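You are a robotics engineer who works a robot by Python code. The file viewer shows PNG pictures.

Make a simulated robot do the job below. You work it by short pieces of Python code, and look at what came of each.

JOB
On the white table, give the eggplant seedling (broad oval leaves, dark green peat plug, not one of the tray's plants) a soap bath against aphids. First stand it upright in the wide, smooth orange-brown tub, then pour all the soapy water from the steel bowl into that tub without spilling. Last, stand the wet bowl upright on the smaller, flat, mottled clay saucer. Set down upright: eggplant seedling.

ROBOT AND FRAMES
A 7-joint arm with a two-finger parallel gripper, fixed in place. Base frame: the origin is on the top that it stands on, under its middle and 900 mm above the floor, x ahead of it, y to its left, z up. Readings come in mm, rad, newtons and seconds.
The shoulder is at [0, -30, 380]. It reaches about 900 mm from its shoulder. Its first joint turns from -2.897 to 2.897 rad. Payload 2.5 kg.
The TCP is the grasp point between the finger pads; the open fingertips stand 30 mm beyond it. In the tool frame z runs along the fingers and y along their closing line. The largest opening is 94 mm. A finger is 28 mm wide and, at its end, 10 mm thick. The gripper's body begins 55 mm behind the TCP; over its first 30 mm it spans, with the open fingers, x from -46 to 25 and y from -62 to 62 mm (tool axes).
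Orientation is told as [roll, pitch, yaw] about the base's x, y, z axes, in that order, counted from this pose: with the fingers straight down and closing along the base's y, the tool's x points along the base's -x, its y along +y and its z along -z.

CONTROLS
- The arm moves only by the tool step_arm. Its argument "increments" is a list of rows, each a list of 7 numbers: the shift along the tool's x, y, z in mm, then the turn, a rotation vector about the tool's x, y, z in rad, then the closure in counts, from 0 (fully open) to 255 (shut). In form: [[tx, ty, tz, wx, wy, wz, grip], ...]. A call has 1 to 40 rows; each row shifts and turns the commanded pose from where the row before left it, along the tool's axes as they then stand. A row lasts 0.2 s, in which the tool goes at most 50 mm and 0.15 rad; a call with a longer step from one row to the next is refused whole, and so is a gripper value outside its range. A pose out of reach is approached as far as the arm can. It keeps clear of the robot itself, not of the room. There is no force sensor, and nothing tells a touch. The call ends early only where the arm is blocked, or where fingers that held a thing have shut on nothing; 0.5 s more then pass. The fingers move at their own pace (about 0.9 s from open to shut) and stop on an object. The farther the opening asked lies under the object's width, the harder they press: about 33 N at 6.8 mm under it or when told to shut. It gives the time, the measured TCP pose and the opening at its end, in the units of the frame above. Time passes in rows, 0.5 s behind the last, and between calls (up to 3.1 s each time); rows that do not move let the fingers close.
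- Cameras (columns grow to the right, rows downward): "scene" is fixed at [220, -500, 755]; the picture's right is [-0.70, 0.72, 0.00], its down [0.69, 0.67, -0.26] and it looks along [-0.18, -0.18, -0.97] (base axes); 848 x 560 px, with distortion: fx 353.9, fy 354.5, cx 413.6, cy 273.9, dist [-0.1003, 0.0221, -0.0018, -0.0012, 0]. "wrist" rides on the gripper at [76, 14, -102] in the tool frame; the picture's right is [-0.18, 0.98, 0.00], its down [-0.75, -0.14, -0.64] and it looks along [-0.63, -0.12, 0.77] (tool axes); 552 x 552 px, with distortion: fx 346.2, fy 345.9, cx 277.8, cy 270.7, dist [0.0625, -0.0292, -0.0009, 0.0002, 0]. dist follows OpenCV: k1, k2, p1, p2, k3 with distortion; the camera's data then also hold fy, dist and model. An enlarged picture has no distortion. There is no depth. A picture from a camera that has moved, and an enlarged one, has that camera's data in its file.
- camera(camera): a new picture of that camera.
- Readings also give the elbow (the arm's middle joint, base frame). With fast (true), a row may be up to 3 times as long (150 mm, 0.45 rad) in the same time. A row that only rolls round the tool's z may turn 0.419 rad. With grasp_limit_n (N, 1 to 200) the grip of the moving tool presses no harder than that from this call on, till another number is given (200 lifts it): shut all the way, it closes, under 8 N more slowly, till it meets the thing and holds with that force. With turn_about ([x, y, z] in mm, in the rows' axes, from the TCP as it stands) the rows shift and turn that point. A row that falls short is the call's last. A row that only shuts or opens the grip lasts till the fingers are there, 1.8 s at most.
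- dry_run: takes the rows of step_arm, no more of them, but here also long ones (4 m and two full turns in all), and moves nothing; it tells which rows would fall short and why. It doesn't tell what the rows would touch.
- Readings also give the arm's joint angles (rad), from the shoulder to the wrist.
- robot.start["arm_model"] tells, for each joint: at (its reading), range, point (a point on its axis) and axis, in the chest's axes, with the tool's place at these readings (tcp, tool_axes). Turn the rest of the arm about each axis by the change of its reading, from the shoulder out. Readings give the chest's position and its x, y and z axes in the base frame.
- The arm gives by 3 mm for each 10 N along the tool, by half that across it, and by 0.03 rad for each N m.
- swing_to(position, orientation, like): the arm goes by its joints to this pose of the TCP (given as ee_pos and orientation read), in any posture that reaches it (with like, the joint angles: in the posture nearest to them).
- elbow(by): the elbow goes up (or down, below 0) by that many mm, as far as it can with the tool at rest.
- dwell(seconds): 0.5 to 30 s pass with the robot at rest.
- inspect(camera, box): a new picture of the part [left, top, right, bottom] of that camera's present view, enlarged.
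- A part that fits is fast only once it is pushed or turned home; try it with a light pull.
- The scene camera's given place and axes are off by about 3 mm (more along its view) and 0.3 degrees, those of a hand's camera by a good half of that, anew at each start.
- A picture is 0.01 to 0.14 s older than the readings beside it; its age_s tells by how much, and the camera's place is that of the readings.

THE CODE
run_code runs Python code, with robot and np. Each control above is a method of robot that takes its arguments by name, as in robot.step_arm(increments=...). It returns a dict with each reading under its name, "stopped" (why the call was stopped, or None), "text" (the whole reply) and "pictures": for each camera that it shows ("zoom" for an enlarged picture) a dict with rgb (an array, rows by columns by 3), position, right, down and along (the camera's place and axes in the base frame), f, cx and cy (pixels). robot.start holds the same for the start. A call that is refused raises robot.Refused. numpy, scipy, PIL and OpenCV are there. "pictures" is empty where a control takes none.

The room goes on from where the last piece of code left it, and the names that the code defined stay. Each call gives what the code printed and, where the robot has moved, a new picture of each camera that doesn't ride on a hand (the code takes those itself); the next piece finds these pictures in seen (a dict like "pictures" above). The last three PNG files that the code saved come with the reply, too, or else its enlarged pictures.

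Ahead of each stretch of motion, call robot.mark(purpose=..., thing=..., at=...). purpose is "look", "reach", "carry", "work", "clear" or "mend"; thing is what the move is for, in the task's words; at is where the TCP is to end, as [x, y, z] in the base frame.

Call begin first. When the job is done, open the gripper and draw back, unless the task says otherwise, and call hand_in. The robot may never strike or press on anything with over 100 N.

Request:
begin()

```text
The code runs in /workdir/runs/start0.
time: 0.0
ee_pos: [-66.8, -429.3, 414.7]
orientation: [-0.001, 0.0, 0.0]
opening: 94.2
joint angles: [1.726, 0.173, -0.014, 1.873, 0.002, 1.098, -1.742]
elbow: [-13.8, -130.2, 734.9]
chest position: [0.1, -0.5, 379.6]
chest axes: [[1.0, 0.0002, 0.0], [-0.0002, 1.0, 0.0], [0.0, 0.0, 1.0]]
at 0 s; pictures: scene
```

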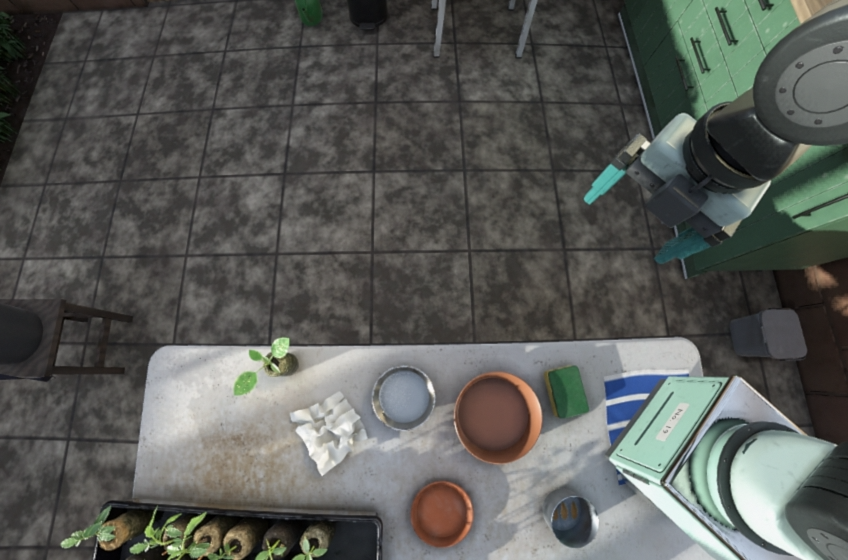

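```python
print(robot.start.keys())
print(robot.start['text'])
print(robot.start['arm_model'])
for k,p in robot.start['pictures'].items():
    print(k,{a:b for a,b in p.items() if a!='rgb'})
from PIL import Image
def sv(p,n): Image.fromarray(p['rgb']).save(n)
a=robot.inspect(camera='scene',box=[210,310,390,490]); z1=a['pictures']['zoom']; sv(z1,'z1.png')
a=robot.inspect(camera='scene',box=[360,340,560,480]); z2=a['pictures']['zoom']; sv(z2,'z2.png')
a=robot.inspect(camera='scene',box=[390,440,620,560]); z3=a['pictures']['zoom']; sv(z3,'z3.png')
print(a['text'])
print({a:b for a,b in z3.items() if a!='rgb'}, z3['rgb'].shape)
```

```text
dict_keys(['stopped', 'text', 'time', 'ee_pos', 'orientation', 'opening', 'joint angles', 'elbow', 'chest position', 'chest axes', 'pictures', 'arm_model'])
time: 0.0
ee_pos: [-66.8, -429.3, 414.7]
orientation: [-0.001, 0.0, 0.0]
opening: 94.2
joint angles: [1.726, 0.173, -0.014, 1.873, 0.002, 1.098, -1.742]
elbow: [-13.8, -130.2, 734.9]
chest position: [0.1, -0.5, 379.6]
chest axes: [[1.0, 0.0002, 0.0], [-0.0002, 1.0, 0.0], [0.0, 0.0, 1.0]]
{'at': [1.72665, 0.17209, -0.01309, 1.87221, 0.00244, 1.09729, -1.74097], 'range': [[-2.86234, 2.86234], [-1.46608, 2.05949], [-2.56563, 2.56563], [0.03491, 2.56563], [-2.86234, 2.86234], [-2.00713, 2.00713], [-3.00197, 3.00197]], 'point': [[0.0, -30.0, -110.0], [0.0, -30.0, 0.0], [-2.9, -48.6, 108.1], [-15.9, -128.0, 353.9], [-34.3, -235.8, 339.8], [-67.5, -429.3, 239.2], [-67.5, -429.3, 169.2]], 'axis': [[0.0, 0.0, -1.0], [0.9879, -0.1552, 0.0], [-0.0266, -0.1691, 0.9852], [0.9858, -0.168, -0.0023], [-0.1505, -0.8771, -0.456], [0.9856, -0.1691, 0.0], [0.0, 0.0, -1.0]], 'slides': [False, False, False, False, False, False, False], 'tcp': [-67.5, -429.3, 34.2], 'tool_axes': [[-1.0, -0.0002, 0.0], [-0.0002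, 1.0, 0.0], [0.0, 0.0, -1.0]]}
scene {'position': array([ 220., -500.,  755.]), 'right': array([-0.6972,  0.7168,  0.    ]), 'down': array([ 0.6927,  0.6738, -0.2571]), 'along': array([-0.1843, -0.1793, -0.9664]), 'f': 353.9, 'cx': 413.6, 'cy': 273.9, 'fy': 354.5, 'dist': array([-0.1003,  0.0221, -0.0018, -0.0012,  0.    ]), 'model': 'radial', 'age_s': 0.092}
wrist {'position': array([-142.9, -414.7,  516.3]), 'right': array([ 0.1845,  0.9828, -0.0014]), 'down': array([ 0.7539, -0.1406,  0.6418]), 'along': array([ 0.6305, -0.1194, -0.7669]), 'f': 346.2, 'cx': 277.8, 'cy': 270.7, 'fy': 345.9, 'dist': array([ 0.0625, -0.0292, -0.0009,  0.0002,  0.    ]), 'model': 'radial', 'age_s': 0.091}
3.35 times; it has an f, cx and cy of its own
{'position': array([ 220., -500.,  755.]), 'right': array([-0.6972,  0.7168,  0.    ]), 'down': array([ 0.6927,  0.6738, -0.2571]), 'along': array([-0.1843, -0.1793, -0.9664]), 'f': 1184.7, 'cx': 83.3, 'cy': -531.1, 'age_s': 0.092} (565, 848, 3)
at 0 s; pictures: z1.png, z2.png, z3.png
```

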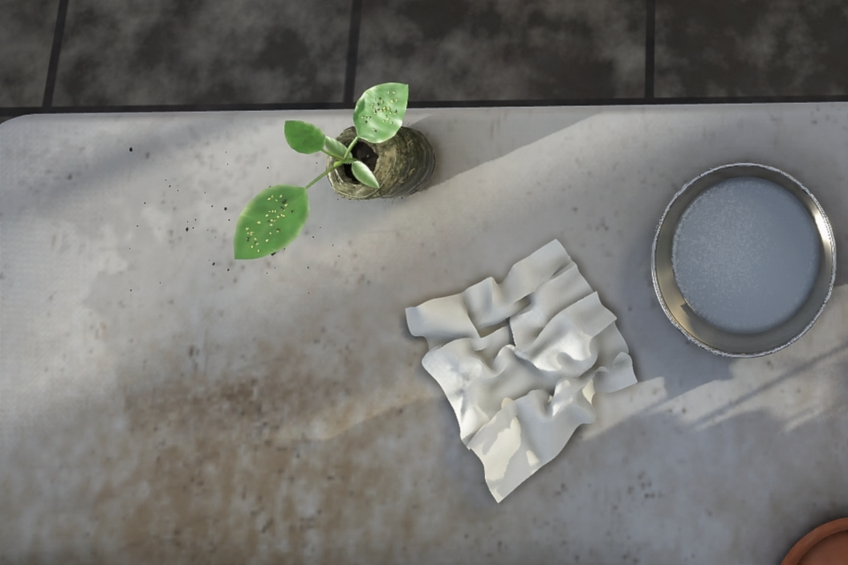

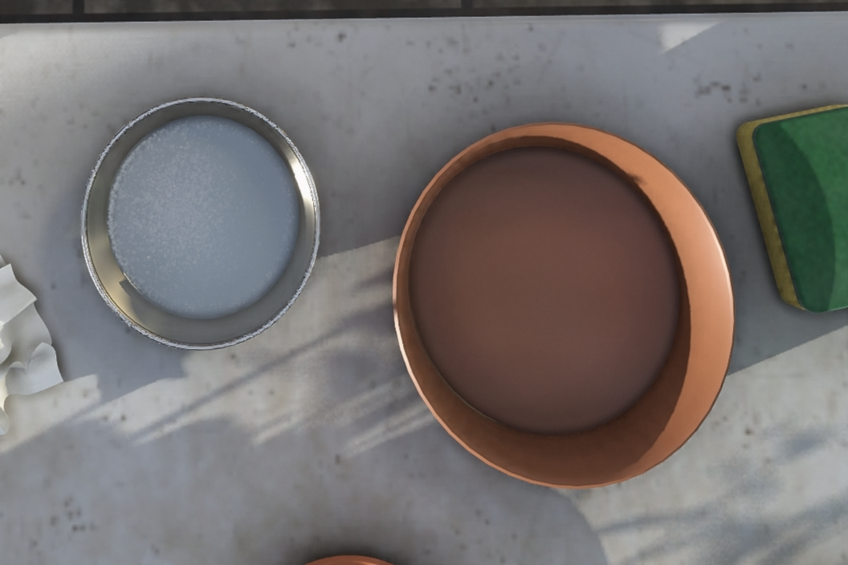

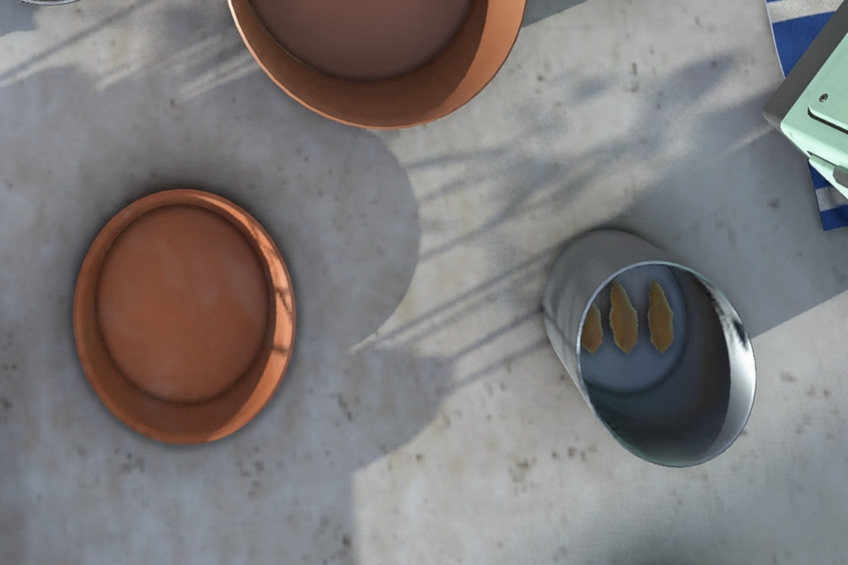

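```python
w0=robot.camera(camera='wrist')['pictures']['wrist']; sv(w0,'w0.png')
a=robot.inspect(camera='scene',box=[205,325,335,411]); z1=a['pictures']['zoom']; sv(z1,'z1.png')
a=robot.inspect(camera='scene',box=[560,330,848,520]); z4=a['pictures']['zoom']; sv(z4,'z4.png')
import cv2
def ray(p,u,v):
    K=np.array([[p['f'],0,p['cx']],[0,p.get('fy',p['f']),p['cy']],[0,0,1.]])
    d=np.array(p.get('dist',np.zeros(5)),float)
    xy=cv2.undistortPointsIter(np.array([[[u,v]]],float),K,d,None,None,(3,100,1e-9))[0,0]
    r=xy[0]*np.array(p['right'])+xy[1]*np.array(p['down'])+np.array(p['along'])
    return np.array(p['position'],float), r/np.linalg.norm(r)
def atz(p,u,v,z):
    o,r=ray(p,u,v); return o+r*(z-o[2])/r[2]
def proj(p,X):
    X=np.atleast_2d(np.array(X,float))-np.array(p['position'])
    c=np.stack([X@np.array(p['right']),X@np.array(p['down']),X@np.array(p['along'])],1)
    K=np.array([[p['f'],0,p['cx']],[0,p.get('fy',p['f']),p['cy']],[0,0,1.]])
    d=np.array(p.get('dist',np.zeros(5)),float)
    return cv2.projectPoints(c,np.zeros(3),np.zeros(3),K,d)[0][:,0]
S=robot.start['pictures']['scene']
for n,(u,v) in dict(seed=(286,364),bowl=(404,398),tub=(494,415),saucer=(441,512),cup=(562,505),sponge=(566,391),tl=(150,348),tr=(700,338),base=(610,460),paper=(328,432)).items():
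    print(n,atz(S,u,v,0).round(0))
print(proj(S,[[0,0,0],[0,0,200],[0,0,380]]))
```

```text
seed [ 404. -696.    0.]
bowl [ 278. -471.    0.]
tub [ 175. -315.    0.]
saucer [ 383. -266.    0.]
cup [211. -97.   0.]
sponge [  35. -235.    0.]
tl [ 603. -938.    0.]
tr [-267.  -72.    0.]
base [ 78. -77.   0.]
paper [ 433. -533.    0.]
[[659.50574009 455.84586956]
 [744.72305326 485.38524288]
 [938.81222887 561.27307255]]
at 0 s; pictures: w0.png, z1.png, z4.png
```

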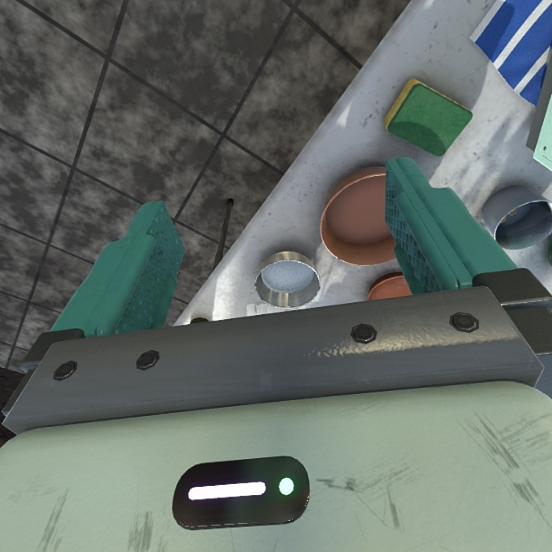

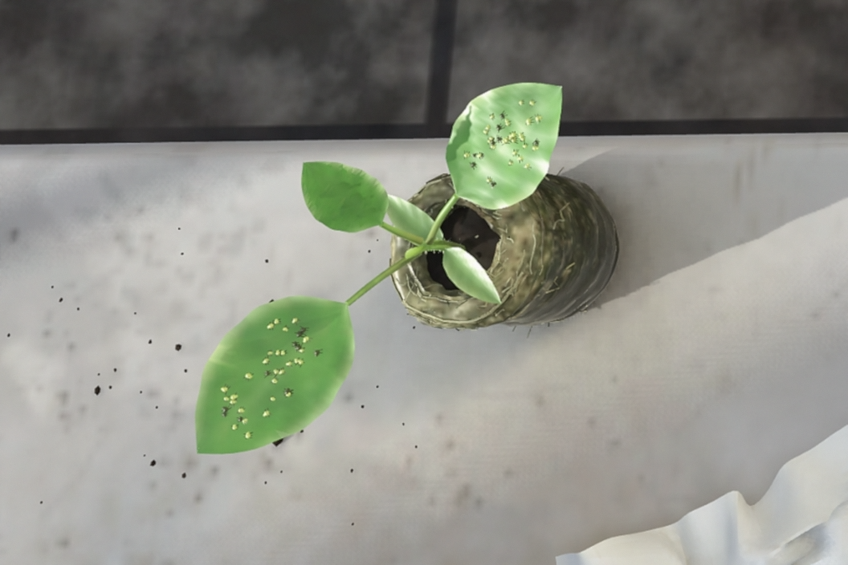

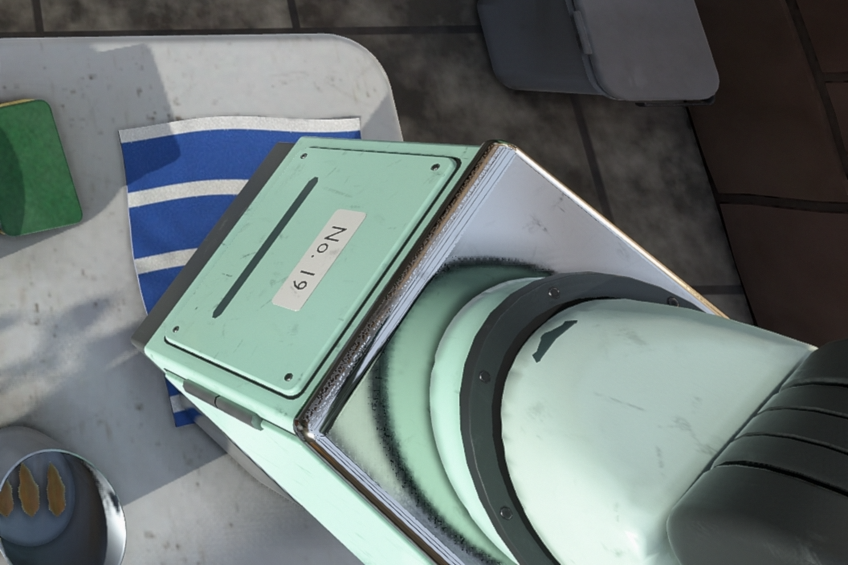

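```python
wz1=robot.inspect(camera='wrist',box=[240,230,340,330])['pictures']['zoom']; sv(wz1,'wz1.png')
wz2=robot.inspect(camera='wrist',box=[305,155,425,275])['pictures']['zoom']; sv(wz2,'wz2.png')
wz3=robot.inspect(camera='wrist',box=[372,0,552,180])['pictures']['zoom']; sv(wz3,'wz3.png')
print(wz1['rgb'].shape)
```

```text
(552, 552, 3)
at 0 s; pictures: wz1.png, wz2.png, wz3.png
```

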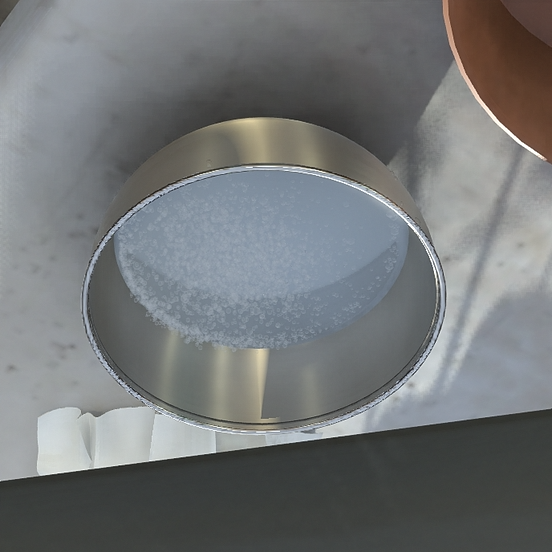

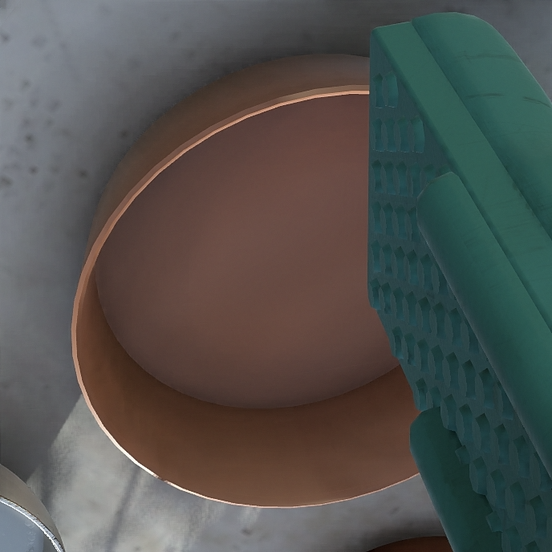

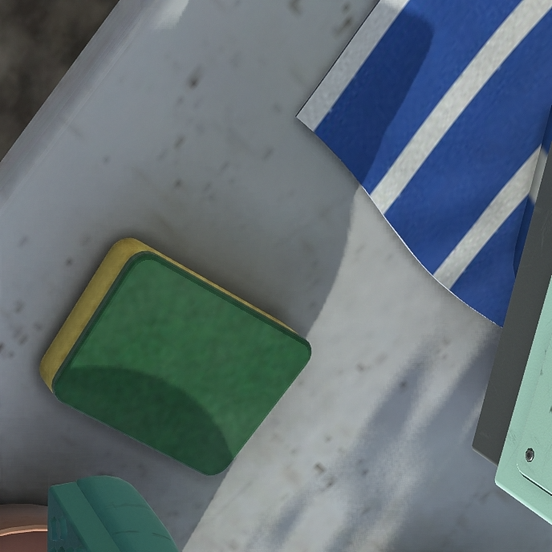

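```python
def tri(obs):
    A=np.zeros((3,3));b=np.zeros(3)
    rs=[ray(p,u,v) for p,u,v in obs]
    for o,r in rs:
        M=np.eye(3)-np.outer(r,r);A+=M;b+=M@o
    X=np.linalg.solve(A,b)
    return X.round(1),[round(float(np.linalg.norm(np.cross(X-o,r))),1) for o,r in rs]
print('cloth corner',tri([(wz3,296,117),(z4,119,130)]))
print('stripe',tri([(wz3,371,196),(z4,128,193)]))
print('stripe',tri([(wz3,434,276),(z4,135,260)]))
print('base corner',tri([(wz3,473,446),(z4,132,341)]))
print('base corner green',tri([(wz3,496,481),(z4,145,350)]))
zb=robot.inspect(camera='scene',box=[349,362,459,435])['pictures']['zoom']; sv(zb,'zb.png')
zt=robot.inspect(camera='scene',box=[420,366,575,468])['pictures']['zoom']; sv(zt,'zt.png')
zs=robot.inspect(camera='scene',box=[384,476,500,553])['pictures']['zoom']; sv(zs,'zs.png')
```

```text
cloth corner (array([ -41. , -198.3,    7.6]), [2.6, 2.6])
stripe (array([  -6.5, -163.5,    6.5]), [2.4, 2.4])
stripe (array([  30.4, -130. ,    5.5]), [2.9, 2.9])
base corner (array([  88.6, -123.2,   52.1]), [3.4, 3.4])
base corner green (array([  92.1, -127.7,   79.6]), [3.0, 3.0])
at 0 s; pictures: zb.png, zt.png, zs.png
```

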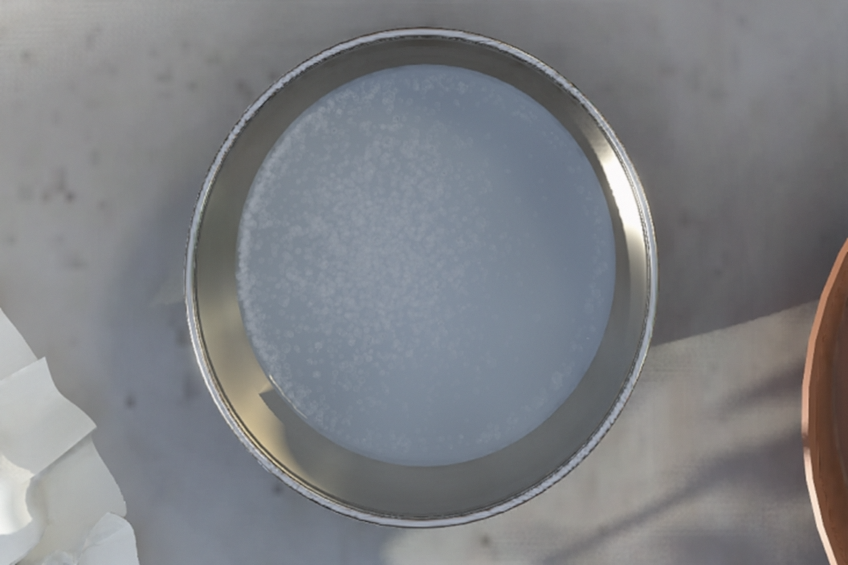

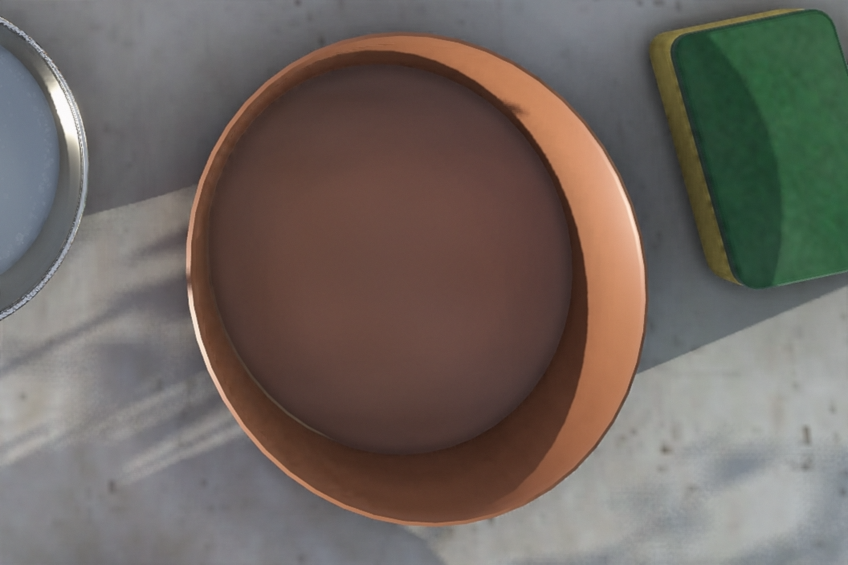

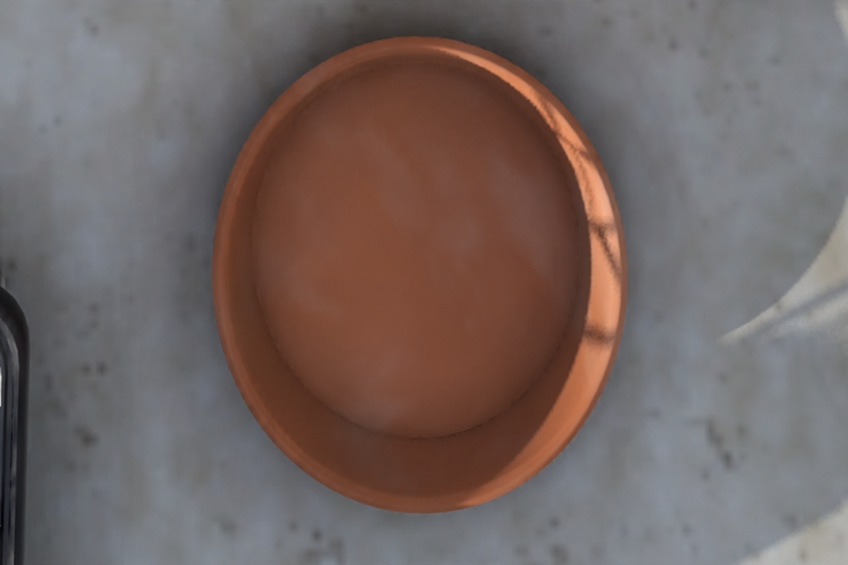

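```python
from scipy.optimize import least_squares
from scipy.spatial.transform import Rotation as Rot
def fitc(obs,x0,z=None):
    R=[(ray(p,u,v)) for p,pts in obs for u,v in pts]
    def f(x):
        zz=x[3] if z is None else z
        out=[]
        for o,r in R:
            X=o+r*(zz-o[2])/r[2]; out.append(np.hypot(X[0]-x[0],X[1]-x[1])-x[2])
        return out
    s=least_squares(f,x0 if z is None else x0[:3])
    return s.x.round(1),np.abs(s.fun).max().round(1)
bowl_s=[(420,27),(184,280),(659,280),(424,528),(240,119),(600,116),(262,467),(590,455)]
bowl_w=[(265,164),(81,300),(447,295),(265,435),(130,208),(400,210),(130,397),(400,388)]
print('bowl rim',fitc([(zb,bowl_s),(wz1,bowl_w)],[278,-471,60,50]))
for z in (40,50,60,70): print(z,fitc([(zb,bowl_s)],[278,-471,60],z),fitc([(wz1,bowl_w)],[278,-471,60],z))
wat_s=[(425,64),(236,265),(616,265),(428,466),(290,122),(560,402)]
wat_w=[(114,240),(409,235),(265,349),(350,325),(135,297),(390,289)]
print('water',fitc([(zb,wat_s),(wz1,wat_w)],[278,-471,60,50]))
tub_s=[(400,32),(186,265),(647,290),(430,526),(250,98),(585,125),(265,453),(580,467)]
tub_w=[(360,86),(72,335),(280,508),(120,200),(220,122),(120,450),(410,476)]
print('tub rim',fitc([(zt,tub_s),(wz2,tub_w)],[175,-315,80,50]))
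tubf_s=[(385,63),(211,250),(572,270),(405,455),(260,385),(520,130),(530,393)]
tubf_w=[(96,280),(260,409),(130,356),(390,370),(190,397)]
print('tub floor',fitc([(zt,tubf_s),(wz2,tubf_w)],[175,-315,80,5]))
sau_s=[(415,36),(212,270),(627,280),(422,513),(270,110),(565,110),(275,445),(570,443)]
sauf_s=[(420,62),(253,250),(581,255),(420,438),(300,380),(540,378)]
for z in (15,20,25,30): print('saucer',z,fitc([(zs,sau_s)],[383,-266,60],z))
for z in (3,6,9): print('saucer floor',z,fitc([(zs,sauf_s)],[383,-266,60],z))
bb_w=[(265,117),(200,126),(330,130),(150,158),(375,160)]
for z in (0,5,10): print('bowl bottom',z,fitc([(wz1,bb_w)],[278,-471,50],z))
pt=[(390,262),(465,329),(425,320),(402,297),(520,280),(440,175)]
pb=[(619,245),(603,205),(560,176),(607,285),(570,316),(540,324)]
for z in (0,5): print('plug bottom',z,fitc([(z1,pb)],[404,-696,20],z))
for z in (40,50,60,70): print('plug top',z,fitc([(z1,pt)],[404,-696,20],z), atz(z1,462,248,z))
```

```text
bowl rim (array([ 273.7, -474.9,   59.7,   56.2]), np.float64(1.3))
40 (array([ 275.1, -473.4,   61.2]), np.float64(0.5)) (array([ 288.2, -477.9,   61.6]), np.float64(0.6))
50 (array([ 274.3, -473.8,   60.4]), np.float64(0.5)) (array([ 279.2, -476.5,   60.3]), np.float64(0.6))
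60 (array([ 273.6, -474.2,   59.5]), np.float64(0.5)) (array([ 270.1, -475.2,   59. ]), np.float64(0.6))
70 (array([ 272.8, -474.5,   58.7]), np.float64(0.5)) (array([ 261.1, -473.9,   57.7]), np.float64(0.6))
water (array([ 273.2, -474.9,   50.2,   23. ]), np.float64(1.0))
tub rim (array([ 174.7, -319.2,   84.8,   49. ]), np.float64(2.5))
tub floor (array([ 173.7, -319.5,   71.9,    4.4]), np.float64(2.2))
saucer 15 (array([ 381.2, -266.5,   60.3]), np.float64(0.5))
saucer 20 (array([ 380.1, -268.1,   59.8]), np.float64(0.5))
saucer 25 (array([ 379. , -269.7,   59.4]), np.float64(0.5))
saucer 30 (array([ 378. , -271.3,   59. ]), np.float64(0.5))
saucer floor 3 (array([ 379.9, -267.4,   48.6]), np.float64(0.1))
saucer floor 6 (array([ 379.3, -268.3,   48.4]), np.float64(0.1))
saucer floor 9 (array([ 378.7, -269.3,   48.2]), np.float64(0.1))
bowl bottom 0 (array([ 287.4, -478. ,   50. ]), np.float64(0.4))
bowl bottom 5 (array([ 283.2, -477.4,   49.5]), np.float64(0.4))
bowl bottom 10 (array([ 279. , -476.8,   49. ]), np.float64(0.4))
plug bottom 0 (array([ 402.9, -693.2,   24.2]), np.float64(0.9))
plug bottom 5 (array([ 401.7, -691.9,   24.1]), np.float64(0.9))
plug top 40 (array([ 412. , -703.1,   23.8]), np.float64(1.7)) [ 411.8140737  -702.81834934   40.        ]
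plug top 50 (array([ 409.3, -700.3,   23.4]), np.float64(1.7)) [ 409.13135938 -699.98172907   50.        ]
plug top 60 (array([ 406.6, -697.5,   23.1]), np.float64(1.6)) [ 406.44864506 -697.1451088    60.        ]
plug top 70 (array([ 403.9, -694.6,   22.8]), np.float64(1.6)) [ 403.76593075 -694.30848853   70.        ]
at 0 s; pictures: none, as the robot has not moved
```

```python
zg=robot.inspect(camera='scene',box=[560,90,848,280])['pictures']['zoom']; sv(zg,'zg.png')
zz=robot.inspect(camera='scene',box=[50,440,400,560])['pictures']['zoom']; sv(zz,'zz.png')
AM=robot.start['arm_model']; CH=np.array(robot.start['chest position'])
q0=np.array(AM['at']); QR=np.array(AM['range']); PT=np.array(AM['point']); AX=np.array(AM['axis']); AX/=np.linalg.norm(AX,axis=1)[:,None]
def fk(q,full=False):
    R=np.eye(3);t=np.zeros(3);pts=[]
    for i in range(7):
        pts.append(R@PT[i]+t+CH)
        Ri=Rot.from_rotvec(AX[i]*(q[i]-q0[i])).as_matrix(); ti=PT[i]-Ri@PT[i]
        t=R@ti+t;R=R@Ri
    p=R@np.array(AM['tcp'])+t+CH; Rt=R@np.array(AM['tool_axes']).T
    return (p,Rt,np.array(pts)) if full else (p,Rt)
def ik(p,R,qs,w=0.5):
    def f(q):
        a,B=fk(q); return np.r_[a-p,200*Rot.from_matrix(B@R.T).as_rotvec(),w*(q-qs)]
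    s=least_squares(f,np.clip(qs,QR[:,0]+1e-3,QR[:,1]-1e-3),bounds=(QR[:,0],QR[:,1]))
    return s.x,np.linalg.norm(s.fun[:6])
R0=np.diag([-1.,1,-1])
def o2R(o): return Rot.from_euler('xyz',o).as_matrix()@R0
def R2o(R): return Rot.from_matrix(R@R0.T).as_euler('xyz')
def side(az,p):
    az=np.radians(az);p=np.radians(p); h=np.array([np.cos(az),np.sin(az),0]);u=np.array([0,0,1.])
    z=h*np.sin(p)-u*np.cos(p); x=h*np.cos(p)+u*np.sin(p); return np.stack([x,np.cross(z,x),z],1)
np.set_printoptions(suppress=True,precision=3,linewidth=160)
for az in (-70,-80,-90,-100):
  for p in (45,55,65):
    q,e=ik(np.array([403,-693,45.]),side(az,p),np.array([1,1,0,1,0,0.3,-2.5])); print(az,p,q,round(e,1))
for az in (-90,-110,-135,-160,-180):
  for p in (45,55):
    h=np.array([np.cos(np.radians(az)),np.sin(np.radians(az)),0])
    q,e=ik(np.array([175,-319,50.])+35*h,side(az,p),np.array([1,1,0,2,0,-0.8,-2.5])); print('tub',az,p,q,round(e,1),fk(q,1)[2][[3,5]].round(0).tolist())
```

```text
-70 45 [ 0.861  1.489 -0.302  0.831 -0.13   0.095 -2.565] 0.0
-70 55 [ 0.738  1.533 -0.532  0.942  0.155 -0.153 -2.606] 0.0
-70 65 [ 0.719  1.572 -0.527  0.982  0.458 -0.384 -2.875] 0.0
-80 45 [ 0.772  1.551 -0.494  0.746 -0.101  0.232 -2.277] 0.0
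-80 55 [ 0.612  1.646 -0.841  0.858  0.181  0.043 -2.199] 0.0
-80 65 [ 0.492  1.829 -1.192  0.893  0.521 -0.034 -2.135] 0.0
-90 45 [ 0.764  1.621 -0.543  0.578 -0.197  0.446 -2.006] 0.0
-90 55 [ 0.618  1.698 -0.891  0.701 -0.084  0.295 -1.779] 0.0
-90 65 [ 0.523  1.852 -1.228  0.727  0.002  0.259 -1.514] 0.0
-100 45 [ 0.84   1.755 -0.426  0.216 -0.37   0.761 -1.846] 4.3
-100 55 [ 0.766  1.778 -0.647  0.299 -0.421  0.691 -1.6  ] 0.0
-100 65 [ 0.723  1.84  -0.813  0.304 -0.536  0.695 -1.349] 0.0
tub -90 45 [ 0.659  1.122 -0.124  2.436  0.555 -1.033 -2.695] 0.0 [[270.0, -246.0, 505.0], [175.0, -209.0, 195.0]]
tub -90 55 [ 0.628  1.224 -0.083  2.42   0.685 -1.259 -2.682] 0.0 [[287.0, -242.0, 469.0], [175.0, -186.0, 168.0]]
tub -110 45 [ 0.65   1.091 -0.064  2.35   0.961 -0.872 -2.745] 0.0 [[271.0, -239.0, 515.0], [213.0, -216.0, 195.0]]
tub -110 55 [ 0.652  1.18   0.012  2.317  1.08  -1.109 -2.765] 0.0 [[280.0, -244.0, 485.0], [220.0, -194.0, 168.0]]
tub -135 45 [ 0.917  1.096  0.229  2.214  1.447 -1.    -2.96 ] 0.0 [[215.0, -297.0, 514.0], [253.0, -241.0, 195.0]]
tub -135 55 [ 0.876  1.183  0.253  2.156  1.503 -1.199 -2.94 ] 0.0 [[233.0, -295.0, 484.0], [269.0, -225.0, 168.0]]
tub -160 45 [ 1.155  1.17   0.467  2.071  1.746 -1.192 -2.966] 0.0 [[157.0, -344.0, 492.0], [278.0, -281.0, 195.0]]
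tub -160 55 [ 1.091  1.248  0.457  1.987  1.796 -1.363 -2.962] 0.0 [[180.0, -340.0, 464.0], [300.0, -274.0, 168.0]]
tub -180 45 [ 1.298  1.237  0.595  1.968  1.924 -1.298 -2.878] 0.0 [[116.0, -367.0, 470.0], [285.0, -319.0, 195.0]]
tub -180 55 [ 1.233  1.312  0.575  1.865  1.98  -1.465 -2.895] 0.0 [[139.0, -365.0, 443.0], [308.0, -319.0, 168.0]]
at 0 s; pictures: zg.png, zz.png
```

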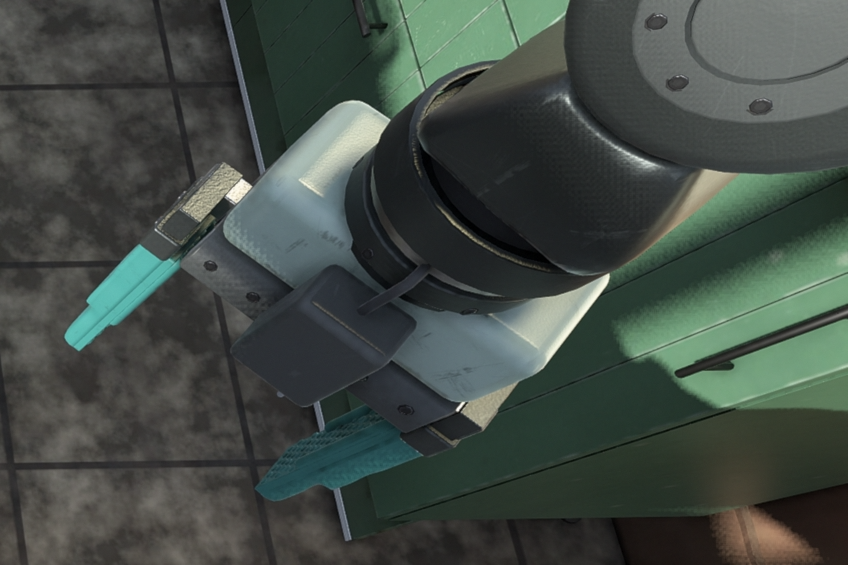

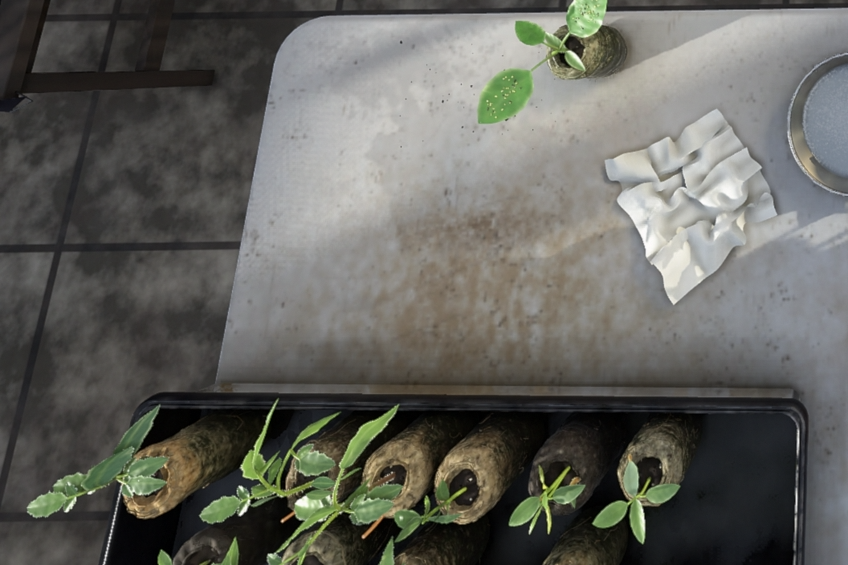

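```python
from scipy.interpolate import CubicSpline, PchipInterpolator
from scipy.spatial.transform import RotationSpline, Slerp
CMD=dict(p=np.array(robot.start['ee_pos'],float),R=o2R(robot.start['orientation']),g=0,q=np.array(robot.start['joint angles']))
def hv(az): return np.array([np.cos(np.radians(az)),np.sin(np.radians(az)),0])
UP=np.array([0,0,1.])
def path(wps,v=40,w=0.12,start=None,nmin=3,ramp=0.3):
    # wps: list of (p,R,g); v, w: top step per row
    st=start or (CMD['p'],CMD['R'],CMD['g'])
    W=[st]+list(wps)
    P=np.array([a[0] for a in W],float);Rs=Rot.from_matrix([a[1] for a in W]);G=np.array([a[2] for a in W],float)
    d=[max(np.linalg.norm(P[i+1]-P[i])/v,(Rs[i].inv()*Rs[i+1]).magnitude()/w,1e-3) for i in range(len(W)-1)]
    s=np.r_[0,np.cumsum(d)]
    fp=PchipInterpolator(s,P); fr=Slerp(s,Rs)
    n=max(nmin,int(np.ceil(s[-1]/(1-ramp))))
    tt=np.linspace(0,1,1001); vel=np.clip(np.minimum(tt,1-tt)/ramp,0,1); vel=0.5-0.5*np.cos(np.pi*vel); c=np.cumsum(vel); c/=c[-1]
    ss=np.clip(np.interp(np.arange(1,n+1)/n,tt,c)*s[-1],0,s[-1])
    return [(fp(x),fr(x).as_matrix(),float(np.interp(x,s,G))) for x in ss]
def rows(poses):
    p,R=CMD['p'],CMD['R'];out=[]
    for a,B,g in poses:
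        out.append([float(x) for x in np.r_[R.T@(a-p),Rot.from_matrix(R.T@B).as_rotvec()]]+[int(round(g))]);p,R=a,B
    return out
def chk(poses):
    r=np.array(rows(poses)); print(len(r),'rows; max',np.linalg.norm(r[:,:3],axis=1).max().round(1),np.linalg.norm(r[:,3:6],axis=1).max().round(3))
    print(robot.dry_run(increments=rows(poses))['text'])
def go(poses,**k):
    r=robot.step_arm(increments=rows(poses),**k)
    print(r['text'])
    if r['stopped'] is None: CMD.update(p=np.array(poses[-1][0]),R=poses[-1][1],g=poses[-1][2])
    else: print('STOPPED',r['stopped']); CMD.update(p=np.array(r['ee_pos']),R=o2R(r['orientation']))
    CMD['q']=np.array(r['joint angles']); CMD['last']=r
    print('err',np.array(r['ee_pos'])-CMD['p'],Rot.from_matrix(o2R(r['orientation'])@CMD['R'].T).as_rotvec())
    return r
SEED=np.array([403,-693,0.])
pre=SEED-115*hv(-80)+UP*125
P1=path([(pre,side(-80,55),0)],v=44,w=0.135)
chk(P1)
q=CMD['q']
for a,B,g in P1[::2]:
    q,e=ik(a,B,q); print(a.round(0),q,round(e,1),fk(q,1)[2][[3,5]].round(0).tolist())
```

```text
21 rows; max 37.8 0.131
every row is in reach
[ -66. -430.  414.] [ 1.724  0.169 -0.013  1.874  0.002  1.096 -1.739] 0.0 [[-15.0, -128.0, 734.0], [-66.0, -429.0, 619.0]]
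[ -51. -434.  405.] [ 1.694  0.17   0.007  1.905 -0.024  1.034 -1.73 ] 0.0 [[-12.0, -128.0, 734.0], [-47.0, -428.0, 610.0]]
[  -9. -449.  377.] [ 1.601  0.189  0.056  1.979 -0.121  0.862 -1.681] 0.0 [[-1.0, -136.0, 732.0], [7.0, -425.0, 580.0]]
[  51. -469.  339.] [ 1.435  0.257  0.073  2.044 -0.331  0.647 -1.543] 0.0 [[20.0, -158.0, 724.0], [78.0, -418.0, 535.0]]
[ 113. -489.  299.] [ 1.188  0.368 -0.027  2.063 -0.633  0.468 -1.321] 0.0 [[61.0, -185.0, 707.0], [143.0, -411.0, 486.0]]
[ 174. -510.  260.] [ 0.863  0.525 -0.264  2.033 -0.954  0.304 -1.063] 0.0 [[132.0, -200.0, 678.0], [202.0, -404.0, 433.0]]
[ 235. -530.  220.] [ 0.716  0.699 -0.328  1.956 -1.558  0.264 -0.544] 0.0 [[190.0, -212.0, 637.0], [253.0, -401.0, 378.0]]
[ 296. -551.  181.] [ 0.744  0.853 -0.199  1.834 -1.976  0.407 -0.311] 0.0 [[215.0, -239.0, 593.0], [298.0, -402.0, 322.0]]
[ 350. -569.  146.] [ 0.728  1.004 -0.166  1.688 -2.17   0.488 -0.292] 0.0 [[241.0, -253.0, 545.0], [334.0, -408.0, 273.0]]
[ 378. -578.  128.] [ 0.715  1.087 -0.163  1.595 -2.248  0.512 -0.308] 0.0 [[253.0, -259.0, 517.0], [351.0, -413.0, 247.0]]
[ 383. -580.  125.] [ 0.713  1.101 -0.164  1.579 -2.261  0.515 -0.312] 0.0 [[255.0, -259.0, 512.0], [354.0, -414.0, 243.0]]
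at 0 s; pictures: scene
```

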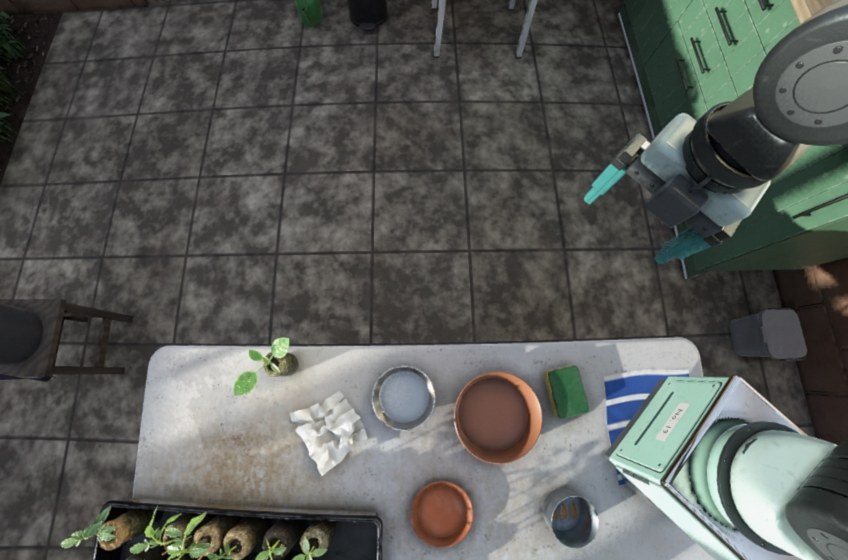

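```python
pre=SEED-110*hv(-85)+UP*140
P1=path([(pre,side(-85,56),0)],v=44,w=0.135)
robot.mark(purpose='reach',thing='eggplant seedling',at=[403,-693,48])
r=go(P1)
w1=robot.camera(camera='wrist')['pictures']['wrist']; sv(w1,'w1.png')
w1z=robot.inspect(camera='wrist',box=[100,0,420,320])['pictures']['zoom']; sv(w1z,'w1z.png')
```

```text
time: 4.4
ee_pos: [393.1, -582.9, 139.6]
orientation: [0.005, 0.974, 1.666]
opening: 94.2
joint angles: [0.548, 1.136, -0.372, 1.518, -1.993, 0.407, -0.361]
elbow: [289.6, -221.2, 500.8]
joints allow a turn about the tool's z of: [4.538, -3.84]
chest position: [0.1, -0.5, 379.6]
chest axes: [[1.0, 0.0, 0.0], [0.0, 1.0, 0.0], [0.0, 0.0, 1.0]]
err [-0.313  0.519 -0.4  ] [0.003 0.003 0.004]
at 4 s; pictures: scene, w1.png, w1z.png
```

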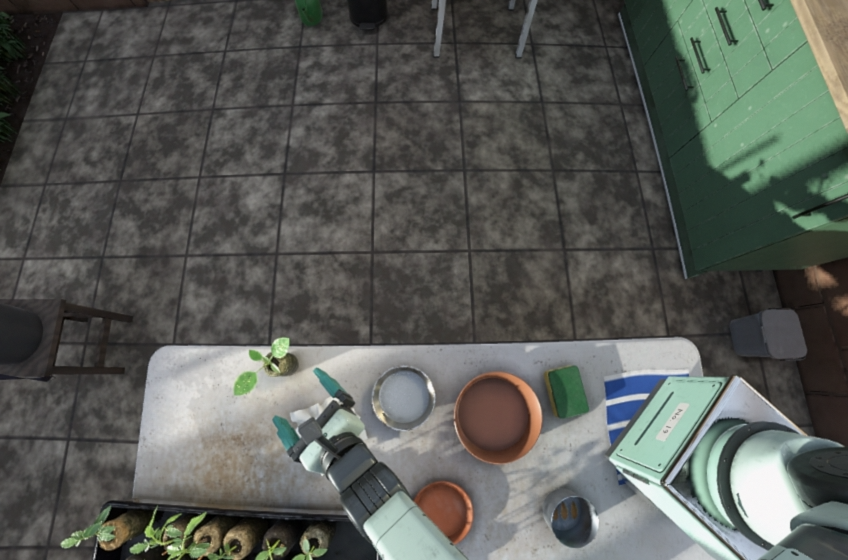

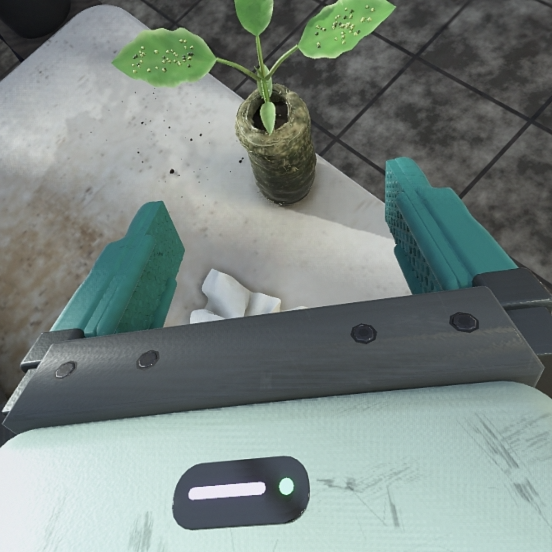

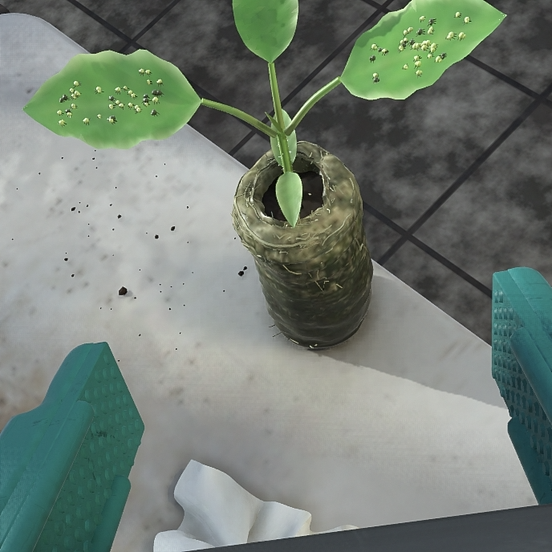

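```python
LEAF={}
for n,a,b in [('bigtip',(23,110),(197,453)),('bigbase',(201,101),(348,303)),('l2tip',(507,15),(562,86)),('l2base',(341,78),(456,196)),('l3base',(271,62),(382,224)),('cottip',(292,227),(501,303)),('node',(284,134),(424,246))]:
    X,e=tri([(w1z,*a),(z1,*b)]); LEAF[n]=X; print(n,X,e)
for a,b in [((123,291),(279,441)),((157,236),(178,347)),((173,228),(178,347))]:
    print(tri([(w1z,*a),(z1,*b)]))
wp=robot.inspect(camera='wrist',box=[205,75,345,215])['pictures']['zoom']; sv(wp,'wp.png')
zg=robot.inspect(camera='scene',box=[220,330,460,490])['pictures']['zoom']; sv(zg,'zg.png')
from PIL import ImageDraw
def circ(c,r,z,n=60):
    t=np.linspace(0,2*np.pi,n); return np.stack([c[0]+r*np.cos(t),c[1]+r*np.sin(t),np.full(n,z)],1)
def over(p,curves,name):
    im=Image.fromarray(p['rgb']).copy();d=ImageDraw.Draw(im)
    for c in curves:
        for u,v in proj(p,c): d.ellipse([u-1,v-1,u+1,v+1],fill=(255,0,0))
    im.save(name)
over(wp,[circ(SEED,23,0),circ(SEED,23,70)],'wpo.png')
```

```text
bigtip [ 473.5 -686.5  132.4] [0.8, 0.8]
bigbase [ 423.2 -690.9  122.7] [1.3, 1.3]
l2tip [ 338.8 -690.6  134.8] [1.2, 1.2]
l2base [ 382.4 -692.1  122.5] [0.9, 0.9]
l3base [ 402.4 -700.9  123.1] [1.1, 1.1]
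cottip [ 401.6 -668.1   91.3] [1.4, 1.4]
node [ 402.5 -693.   104.6] [0.6, 0.6]
(array([ 504.3, -708.6,    3.9]), [0.6, 0.6])
(array([ 514.7, -769.9,  -34.8]), [8.2, 8.2])
(array([ 503.6, -763.6,  -19.1]), [12.9, 12.9])
at 4 s; pictures: wp.png, zg.png, wpo.png
```

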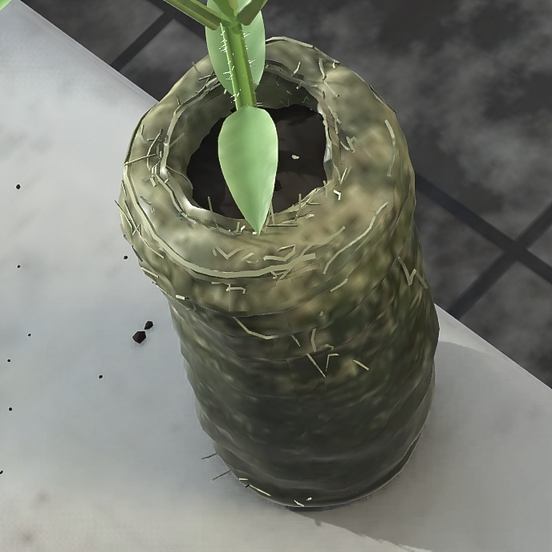

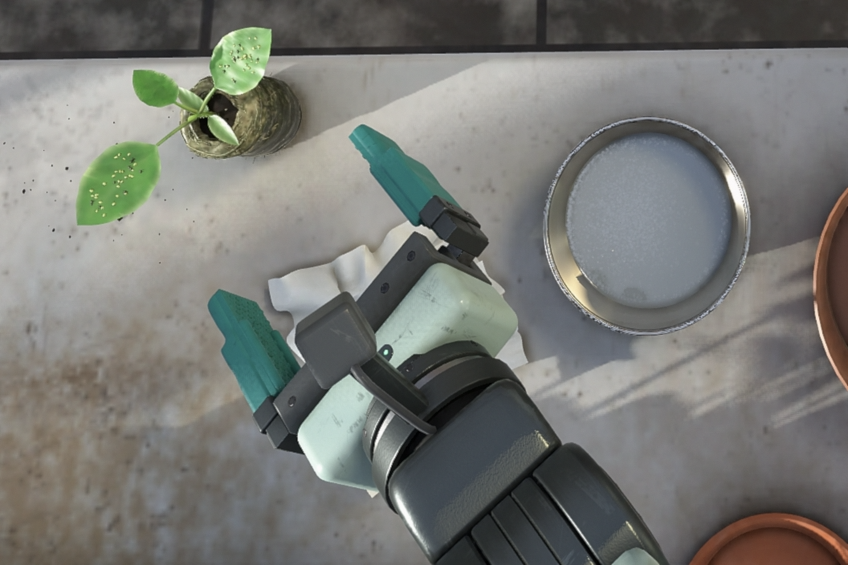

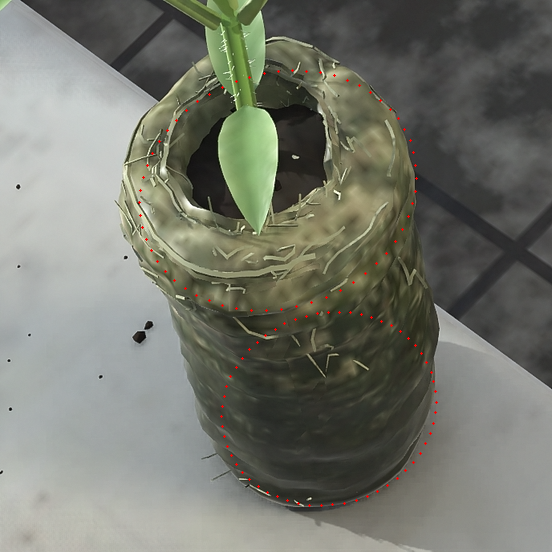

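```python
from scipy.spatial import cKDTree
SEED=np.array([403.6,-693,0.]); TUB=np.array([174.5,-319.3,0]); BOWL=np.array([273.7,-474.9,0]); SAU=np.array([379.7,-268.2,0])
print('cup',fitc([(z3,[(660,261),(577,345),(756,380),(680,467),(610,432),(722,291)])],[211,-97,40],90), fitc([(z3,[(605,229),(544,300),(565,246),(645,240)])],[211,-97,40],0))
def box(x0,x1,y0,y1,z0,z1,s=5):
    g=[np.linspace(a,b,max(2,int((b-a)/s)+1)) for a,b in((x0,x1),(y0,y1),(z0,z1))]
    P=np.stack(np.meshgrid(*g),-1).reshape(-1,3)
    m=(P==[x0,y0,z0]).any(1)|(P==[x1,y1,z1]).any(1); return P[m]
def hand(op):
    h=op/2
    return np.vstack([box(-14,14,h,h+10,10,30),box(-14,14,-h-10,-h,10,30),box(-14,14,h,h+17,-55,10),box(-14,14,-h-17,-h,-55,10),box(-25,25,-62,62,-125,-55),box(-46,-25,-20,20,-100,-55),box(55,98,-8,38,-135,-88),box(-45,45,-45,45,-250,-125)])
def leaf(a,b,wd):
    a=np.array(a,float);b=np.array(b,float);d=b-a;n=np.cross(d,UP);n/=np.linalg.norm(n)
    return np.array([a+d*t+n*s*wd*np.sqrt(max(0,1-(2*t-1)**2)) for t in np.linspace(0,1,11) for s in np.linspace(-1,1,7)])
PLANT=np.vstack([leaf(LEAF['bigbase']-SEED,LEAF['bigtip']-SEED,17),leaf(LEAF['l2base']-SEED,LEAF['l2tip']-SEED,15),leaf([0,-8,123],[0,-40,138],11),leaf([0,3,90],[0,26,92],5)]+[circ([0,0],24,z,24) for z in range(0,80,6)])
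def plant_at(pos,yaw): return Rot.from_euler('z',yaw,degrees=True).apply(PLANT)+pos
TUBP=np.vstack([circ(TUB,72+13*(z-4)/45,z,120) for z in np.linspace(4,49,12)])
BH=56;BR=60
BOWLP=np.vstack([circ([0,0],46+14*z/BH,z,80) for z in np.linspace(0,BH,12)]+[circ([0,0],r,0,50) for r in (10,20,30,40)])
def bowl_grasp(gaz,lean,depth=26,slope=12.5):
    # pose in the frame of the bowl's foot; lean>0: wrist lies toward gaz-90
    n=hv(gaz);s=np.radians(slope);up=UP*np.cos(s)+n*np.sin(s);nn=n*np.cos(s)-UP*np.sin(s)
    t=hv(gaz+90*np.sign(lean));a=np.radians(abs(lean))
    z=t*np.sin(a)-up*np.cos(a);x=t*np.cos(a)+up*np.sin(a)
    R=np.stack([x,np.cross(z,x),z],1)
    rim=n*58+UP*BH
    mid=(28*np.cos(a)-depth*np.tan(a))/2
    corner=rim-up*depth-t*mid
    return corner+14*x-30*z-nn*2.2,R
def bowl_pose(phi,th,along,lipz,lat=0):
    Rb=Rot.from_rotvec(hv(phi+90)*np.radians(th)).as_matrix()
    lip=TUB+hv(phi)*along+hv(phi+90)*lat+UP*lipz
    return lip-Rb@(hv(phi)*BR+UP*BH),Rb
def dist(A,B): return cKDTree(A).query(B)[0].min()
H=hand(5)
for phi,sg in [(-150,1),(-135,1),(-120,1),(-135,-1),(-160,-1)]:
  for off in (100,):
    gp,gR=bowl_grasp(phi-sg*off,45*sg)
    saz=phi+sg*20
    PL=plant_at(TUB+30*hv(saz)+4*UP,saz+90)
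    q=np.array([0.9,1.1,0.1,2.1,-1.6,1.1,0.2])
    print('phi',phi,'side',sg,'seed az',saz)
    for th,lz in [(0,120),(30,104),(50,92),(75,82),(90,82),(100,84)]:
        b,Rb=bowl_pose(phi,th,-45,lz); p=b+Rb@gp;R=Rb@gR
        q,e=ik(p,R,q)
        Hw=H@R.T+p;Bw=BOWLP@Rb.T+b
        print('  ',th,q,round(e,1),'wrist',fk(q,1)[2][5].round(0),'hand-plant %.0f bowl-plant %.0f bowl-tub %.0f'%(dist(Hw,PL),dist(Bw,PL),dist(Bw,TUBP)))
```

```text
cup (array([ 216.7, -109.5,   42.9]), np.float64(0.5)) (array([216. , -92. ,  39.5]), np.float64(0.1))
phi -150 side 1 seed az -130
   0 [ 0.663  0.965  0.477  2.105 -1.034  1.201  0.431] 0.0 wrist [ 379. -131.  267.] hand-plant 107 bowl-plant 49 bowl-tub 15
   30 [ 0.992  0.701  0.582  2.377 -1.186  0.677  0.382] 0.0 wrist [ 289. -183.  344.] hand-plant 104 bowl-plant 49 bowl-tub 14
   50 [ 1.268  0.608  0.581  2.503 -1.332  0.273  0.291] 0.0 wrist [ 212. -228.  360.] hand-plant 97 bowl-plant 49 bowl-tub 21
   75 [ 1.519  0.634  0.394  2.529 -1.786 -0.277  0.358] 0.0 wrist [ 111. -286.  339.] hand-plant 59 bowl-plant 48 bowl-tub 32
   90 [ 1.674  0.738  0.322  2.466 -1.967 -0.549  0.319] 0.0 wrist [  56. -318.  308.] hand-plant 45 bowl-plant 35 bowl-tub 42
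   100 [ 1.754  0.829  0.282  2.398 -2.08  -0.724  0.311] 0.0 wrist [  24. -337.  281.] hand-plant 30 bowl-plant 26 bowl-tub 48
phi -135 side 1 seed az -115
   0 [ 0.587  0.93   0.462  2.317 -1.242  1.129  0.529] 0.0 wrist [324. -85. 267.] hand-plant 107 bowl-plant 49 bowl-tub 15
   30 [ 0.963  0.653  0.546  2.526 -1.433  0.609  0.403] 0.0 wrist [ 250. -158.  344.] hand-plant 104 bowl-plant 50 bowl-tub 14
   50 [ 1.341  0.601  0.606  2.566 -1.413  0.266  0.072] 1.7 wrist [ 189. -223.  360.] hand-plant 97 bowl-plant 49 bowl-tub 21
   75 [ 1.352  0.607  0.162  2.486 -2.125 -0.443  0.425] 0.0 wrist [ 105. -304.  339.] hand-plant 59 bowl-plant 48 bowl-tub 32
   90 [ 1.494  0.724  0.121  2.368 -2.248 -0.729  0.38 ] 0.0 wrist [  60. -349.  308.] hand-plant 45 bowl-plant 35 bowl-tub 42
   100 [ 1.57   0.819  0.107  2.274 -2.317 -0.912  0.369] 0.0 wrist [  33. -375.  281.] hand-plant 30 bowl-plant 26 bowl-tub 48
phi -120 side 1 seed az -100
   0 [ 0.545  0.942  0.461  2.528 -1.517  1.138  0.69 ] 0.0 wrist [258. -54. 267.] hand-plant 107 bowl-plant 49 bowl-tub 15
   30 [ 1.451  1.029  1.092  2.566 -1.592  1.159  0.217] 22.9 wrist [ 235. -159.  342.] hand-plant 104 bowl-plant 49 bowl-tub 14
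   50 [ 1.976  1.358  1.383  2.566 -1.554  1.227 -0.213] 13.7 wrist [ 174. -237.  359.] hand-plant 97 bowl-plant 49 bowl-tub 21
   75 [ 2.322  1.598  1.436  2.431 -1.283  1.195 -0.74 ] 0.0 wrist [ 103. -322.  339.] hand-plant 59 bowl-plant 48 bowl-tub 32
   90 [ 2.419  1.744  1.441  2.268 -1.072  1.293 -0.999] 0.0 wrist [  71. -377.  308.] hand-plant 45 bowl-plant 35 bowl-tub 42
   100 [ 2.452  1.829  1.437  2.151 -0.945  1.374 -1.125] 0.0 wrist [  53. -410.  281.] hand-plant 30 bowl-plant 26 bowl-tub 48
phi -135 side -1 seed az -155
   0 [ 0.736  1.009  0.508  1.964 -1.209  1.285 -0.372] 0.0 wrist [ 409. -170.  267.] hand-plant 107 bowl-plant 53 bowl-tub 15
   30 [ 1.142  0.833  0.713  2.138 -1.183  0.862 -0.6  ] 0.0 wrist [ 336. -244.  344.] hand-plant 104 bowl-plant 49 bowl-tub 14
   50 [ 1.511  0.877  0.901  2.175 -1.079  0.676 -0.905] 0.0 wrist [ 272. -307.  360.] hand-plant 96 bowl-plant 49 bowl-tub 21
   75 [ 1.937  1.189  1.148  2.106 -0.885  0.737 -1.375] 0.0 wrist [ 190. -389.  339.] hand-plant 54 bowl-plant 49 bowl-tub 32
   90 [ 2.095  1.411  1.235  2.008 -0.75   0.875 -1.626] 0.0 wrist [ 145. -434.  308.] hand-plant 41 bowl-plant 41 bowl-tub 42
   100 [ 2.163  1.548  1.271  1.925 -0.661  0.984 -1.763] 0.0 wrist [ 119. -460.  281.] hand-plant 30 bowl-plant 31 bowl-tub 48
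phi -160 side -1 seed az -180
   0 [ 0.883  1.119  0.541  1.631 -1.001  1.452 -0.413] 0.0 wrist [ 450. -283.  267.] hand-plant 107 bowl-plant 53 bowl-tub 15
   30 [ 1.236  0.922  0.736  1.926 -1.023  0.986 -0.479] 0.0 wrist [ 352. -319.  344.] hand-plant 104 bowl-plant 49 bowl-tub 14
   50 [ 1.546  0.898  0.873  2.073 -1.03   0.684 -0.618] 0.0 wrist [ 268. -349.  360.] hand-plant 96 bowl-plant 49 bowl-tub 21
   75 [ 1.99   1.118  1.09   2.154 -0.997  0.512 -0.949] 0.0 wrist [ 159. -389.  339.] hand-plant 54 bowl-plant 49 bowl-tub 32
   90 [ 2.222  1.372  1.207  2.136 -0.919  0.569 -1.223] 0.0 wrist [  99. -411.  308.] hand-plant 41 bowl-plant 41 bowl-tub 42
   100 [ 2.344  1.556  1.263  2.097 -0.849  0.653 -1.404] 0.0 wrist [  65. -424.  281.] hand-plant 30 bowl-plant 31 bowl-tub 48
at 4 s; pictures: none, as the robot has not moved
```

```python
GS=SEED+UP*54
Rg=side(-85,56)
P2=path([(GS,Rg,40)],v=28,w=0.1,ramp=0.35)
P2+= [(GS,Rg,255)]
chk(P2)
robot.mark(purpose='reach',thing='eggplant seedling',at=GS.tolist())
r=go(P2,grasp_limit_n=12)
w2=robot.camera(camera='wrist')['pictures']['wrist']; sv(w2,'w2.png')
```

```text
9 rows; max 26.9 0.0
every row is in reach
time: 9.3
ee_pos: [402.2, -691.9, 53.9]
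orientation: [0.003, 0.98, 1.656]
opening: 51.4
joint angles: [0.785, 1.524, -0.297, 0.831, -1.468, 0.349, -1.016]
elbow: [251.6, -298.3, 363.7]
joints allow a turn about the tool's z of: [5.76, -1.92]
chest position: [0.1, -0.5, 379.6]
chest axes: [[1.0, 0.0, 0.0], [0.0, 1.0, 0.0], [0.0, 0.0, 1.0]]
err [-1.4  1.1 -0.1] [-0.003  0.001 -0.005]
at 9 s; pictures: scene, w2.png
```

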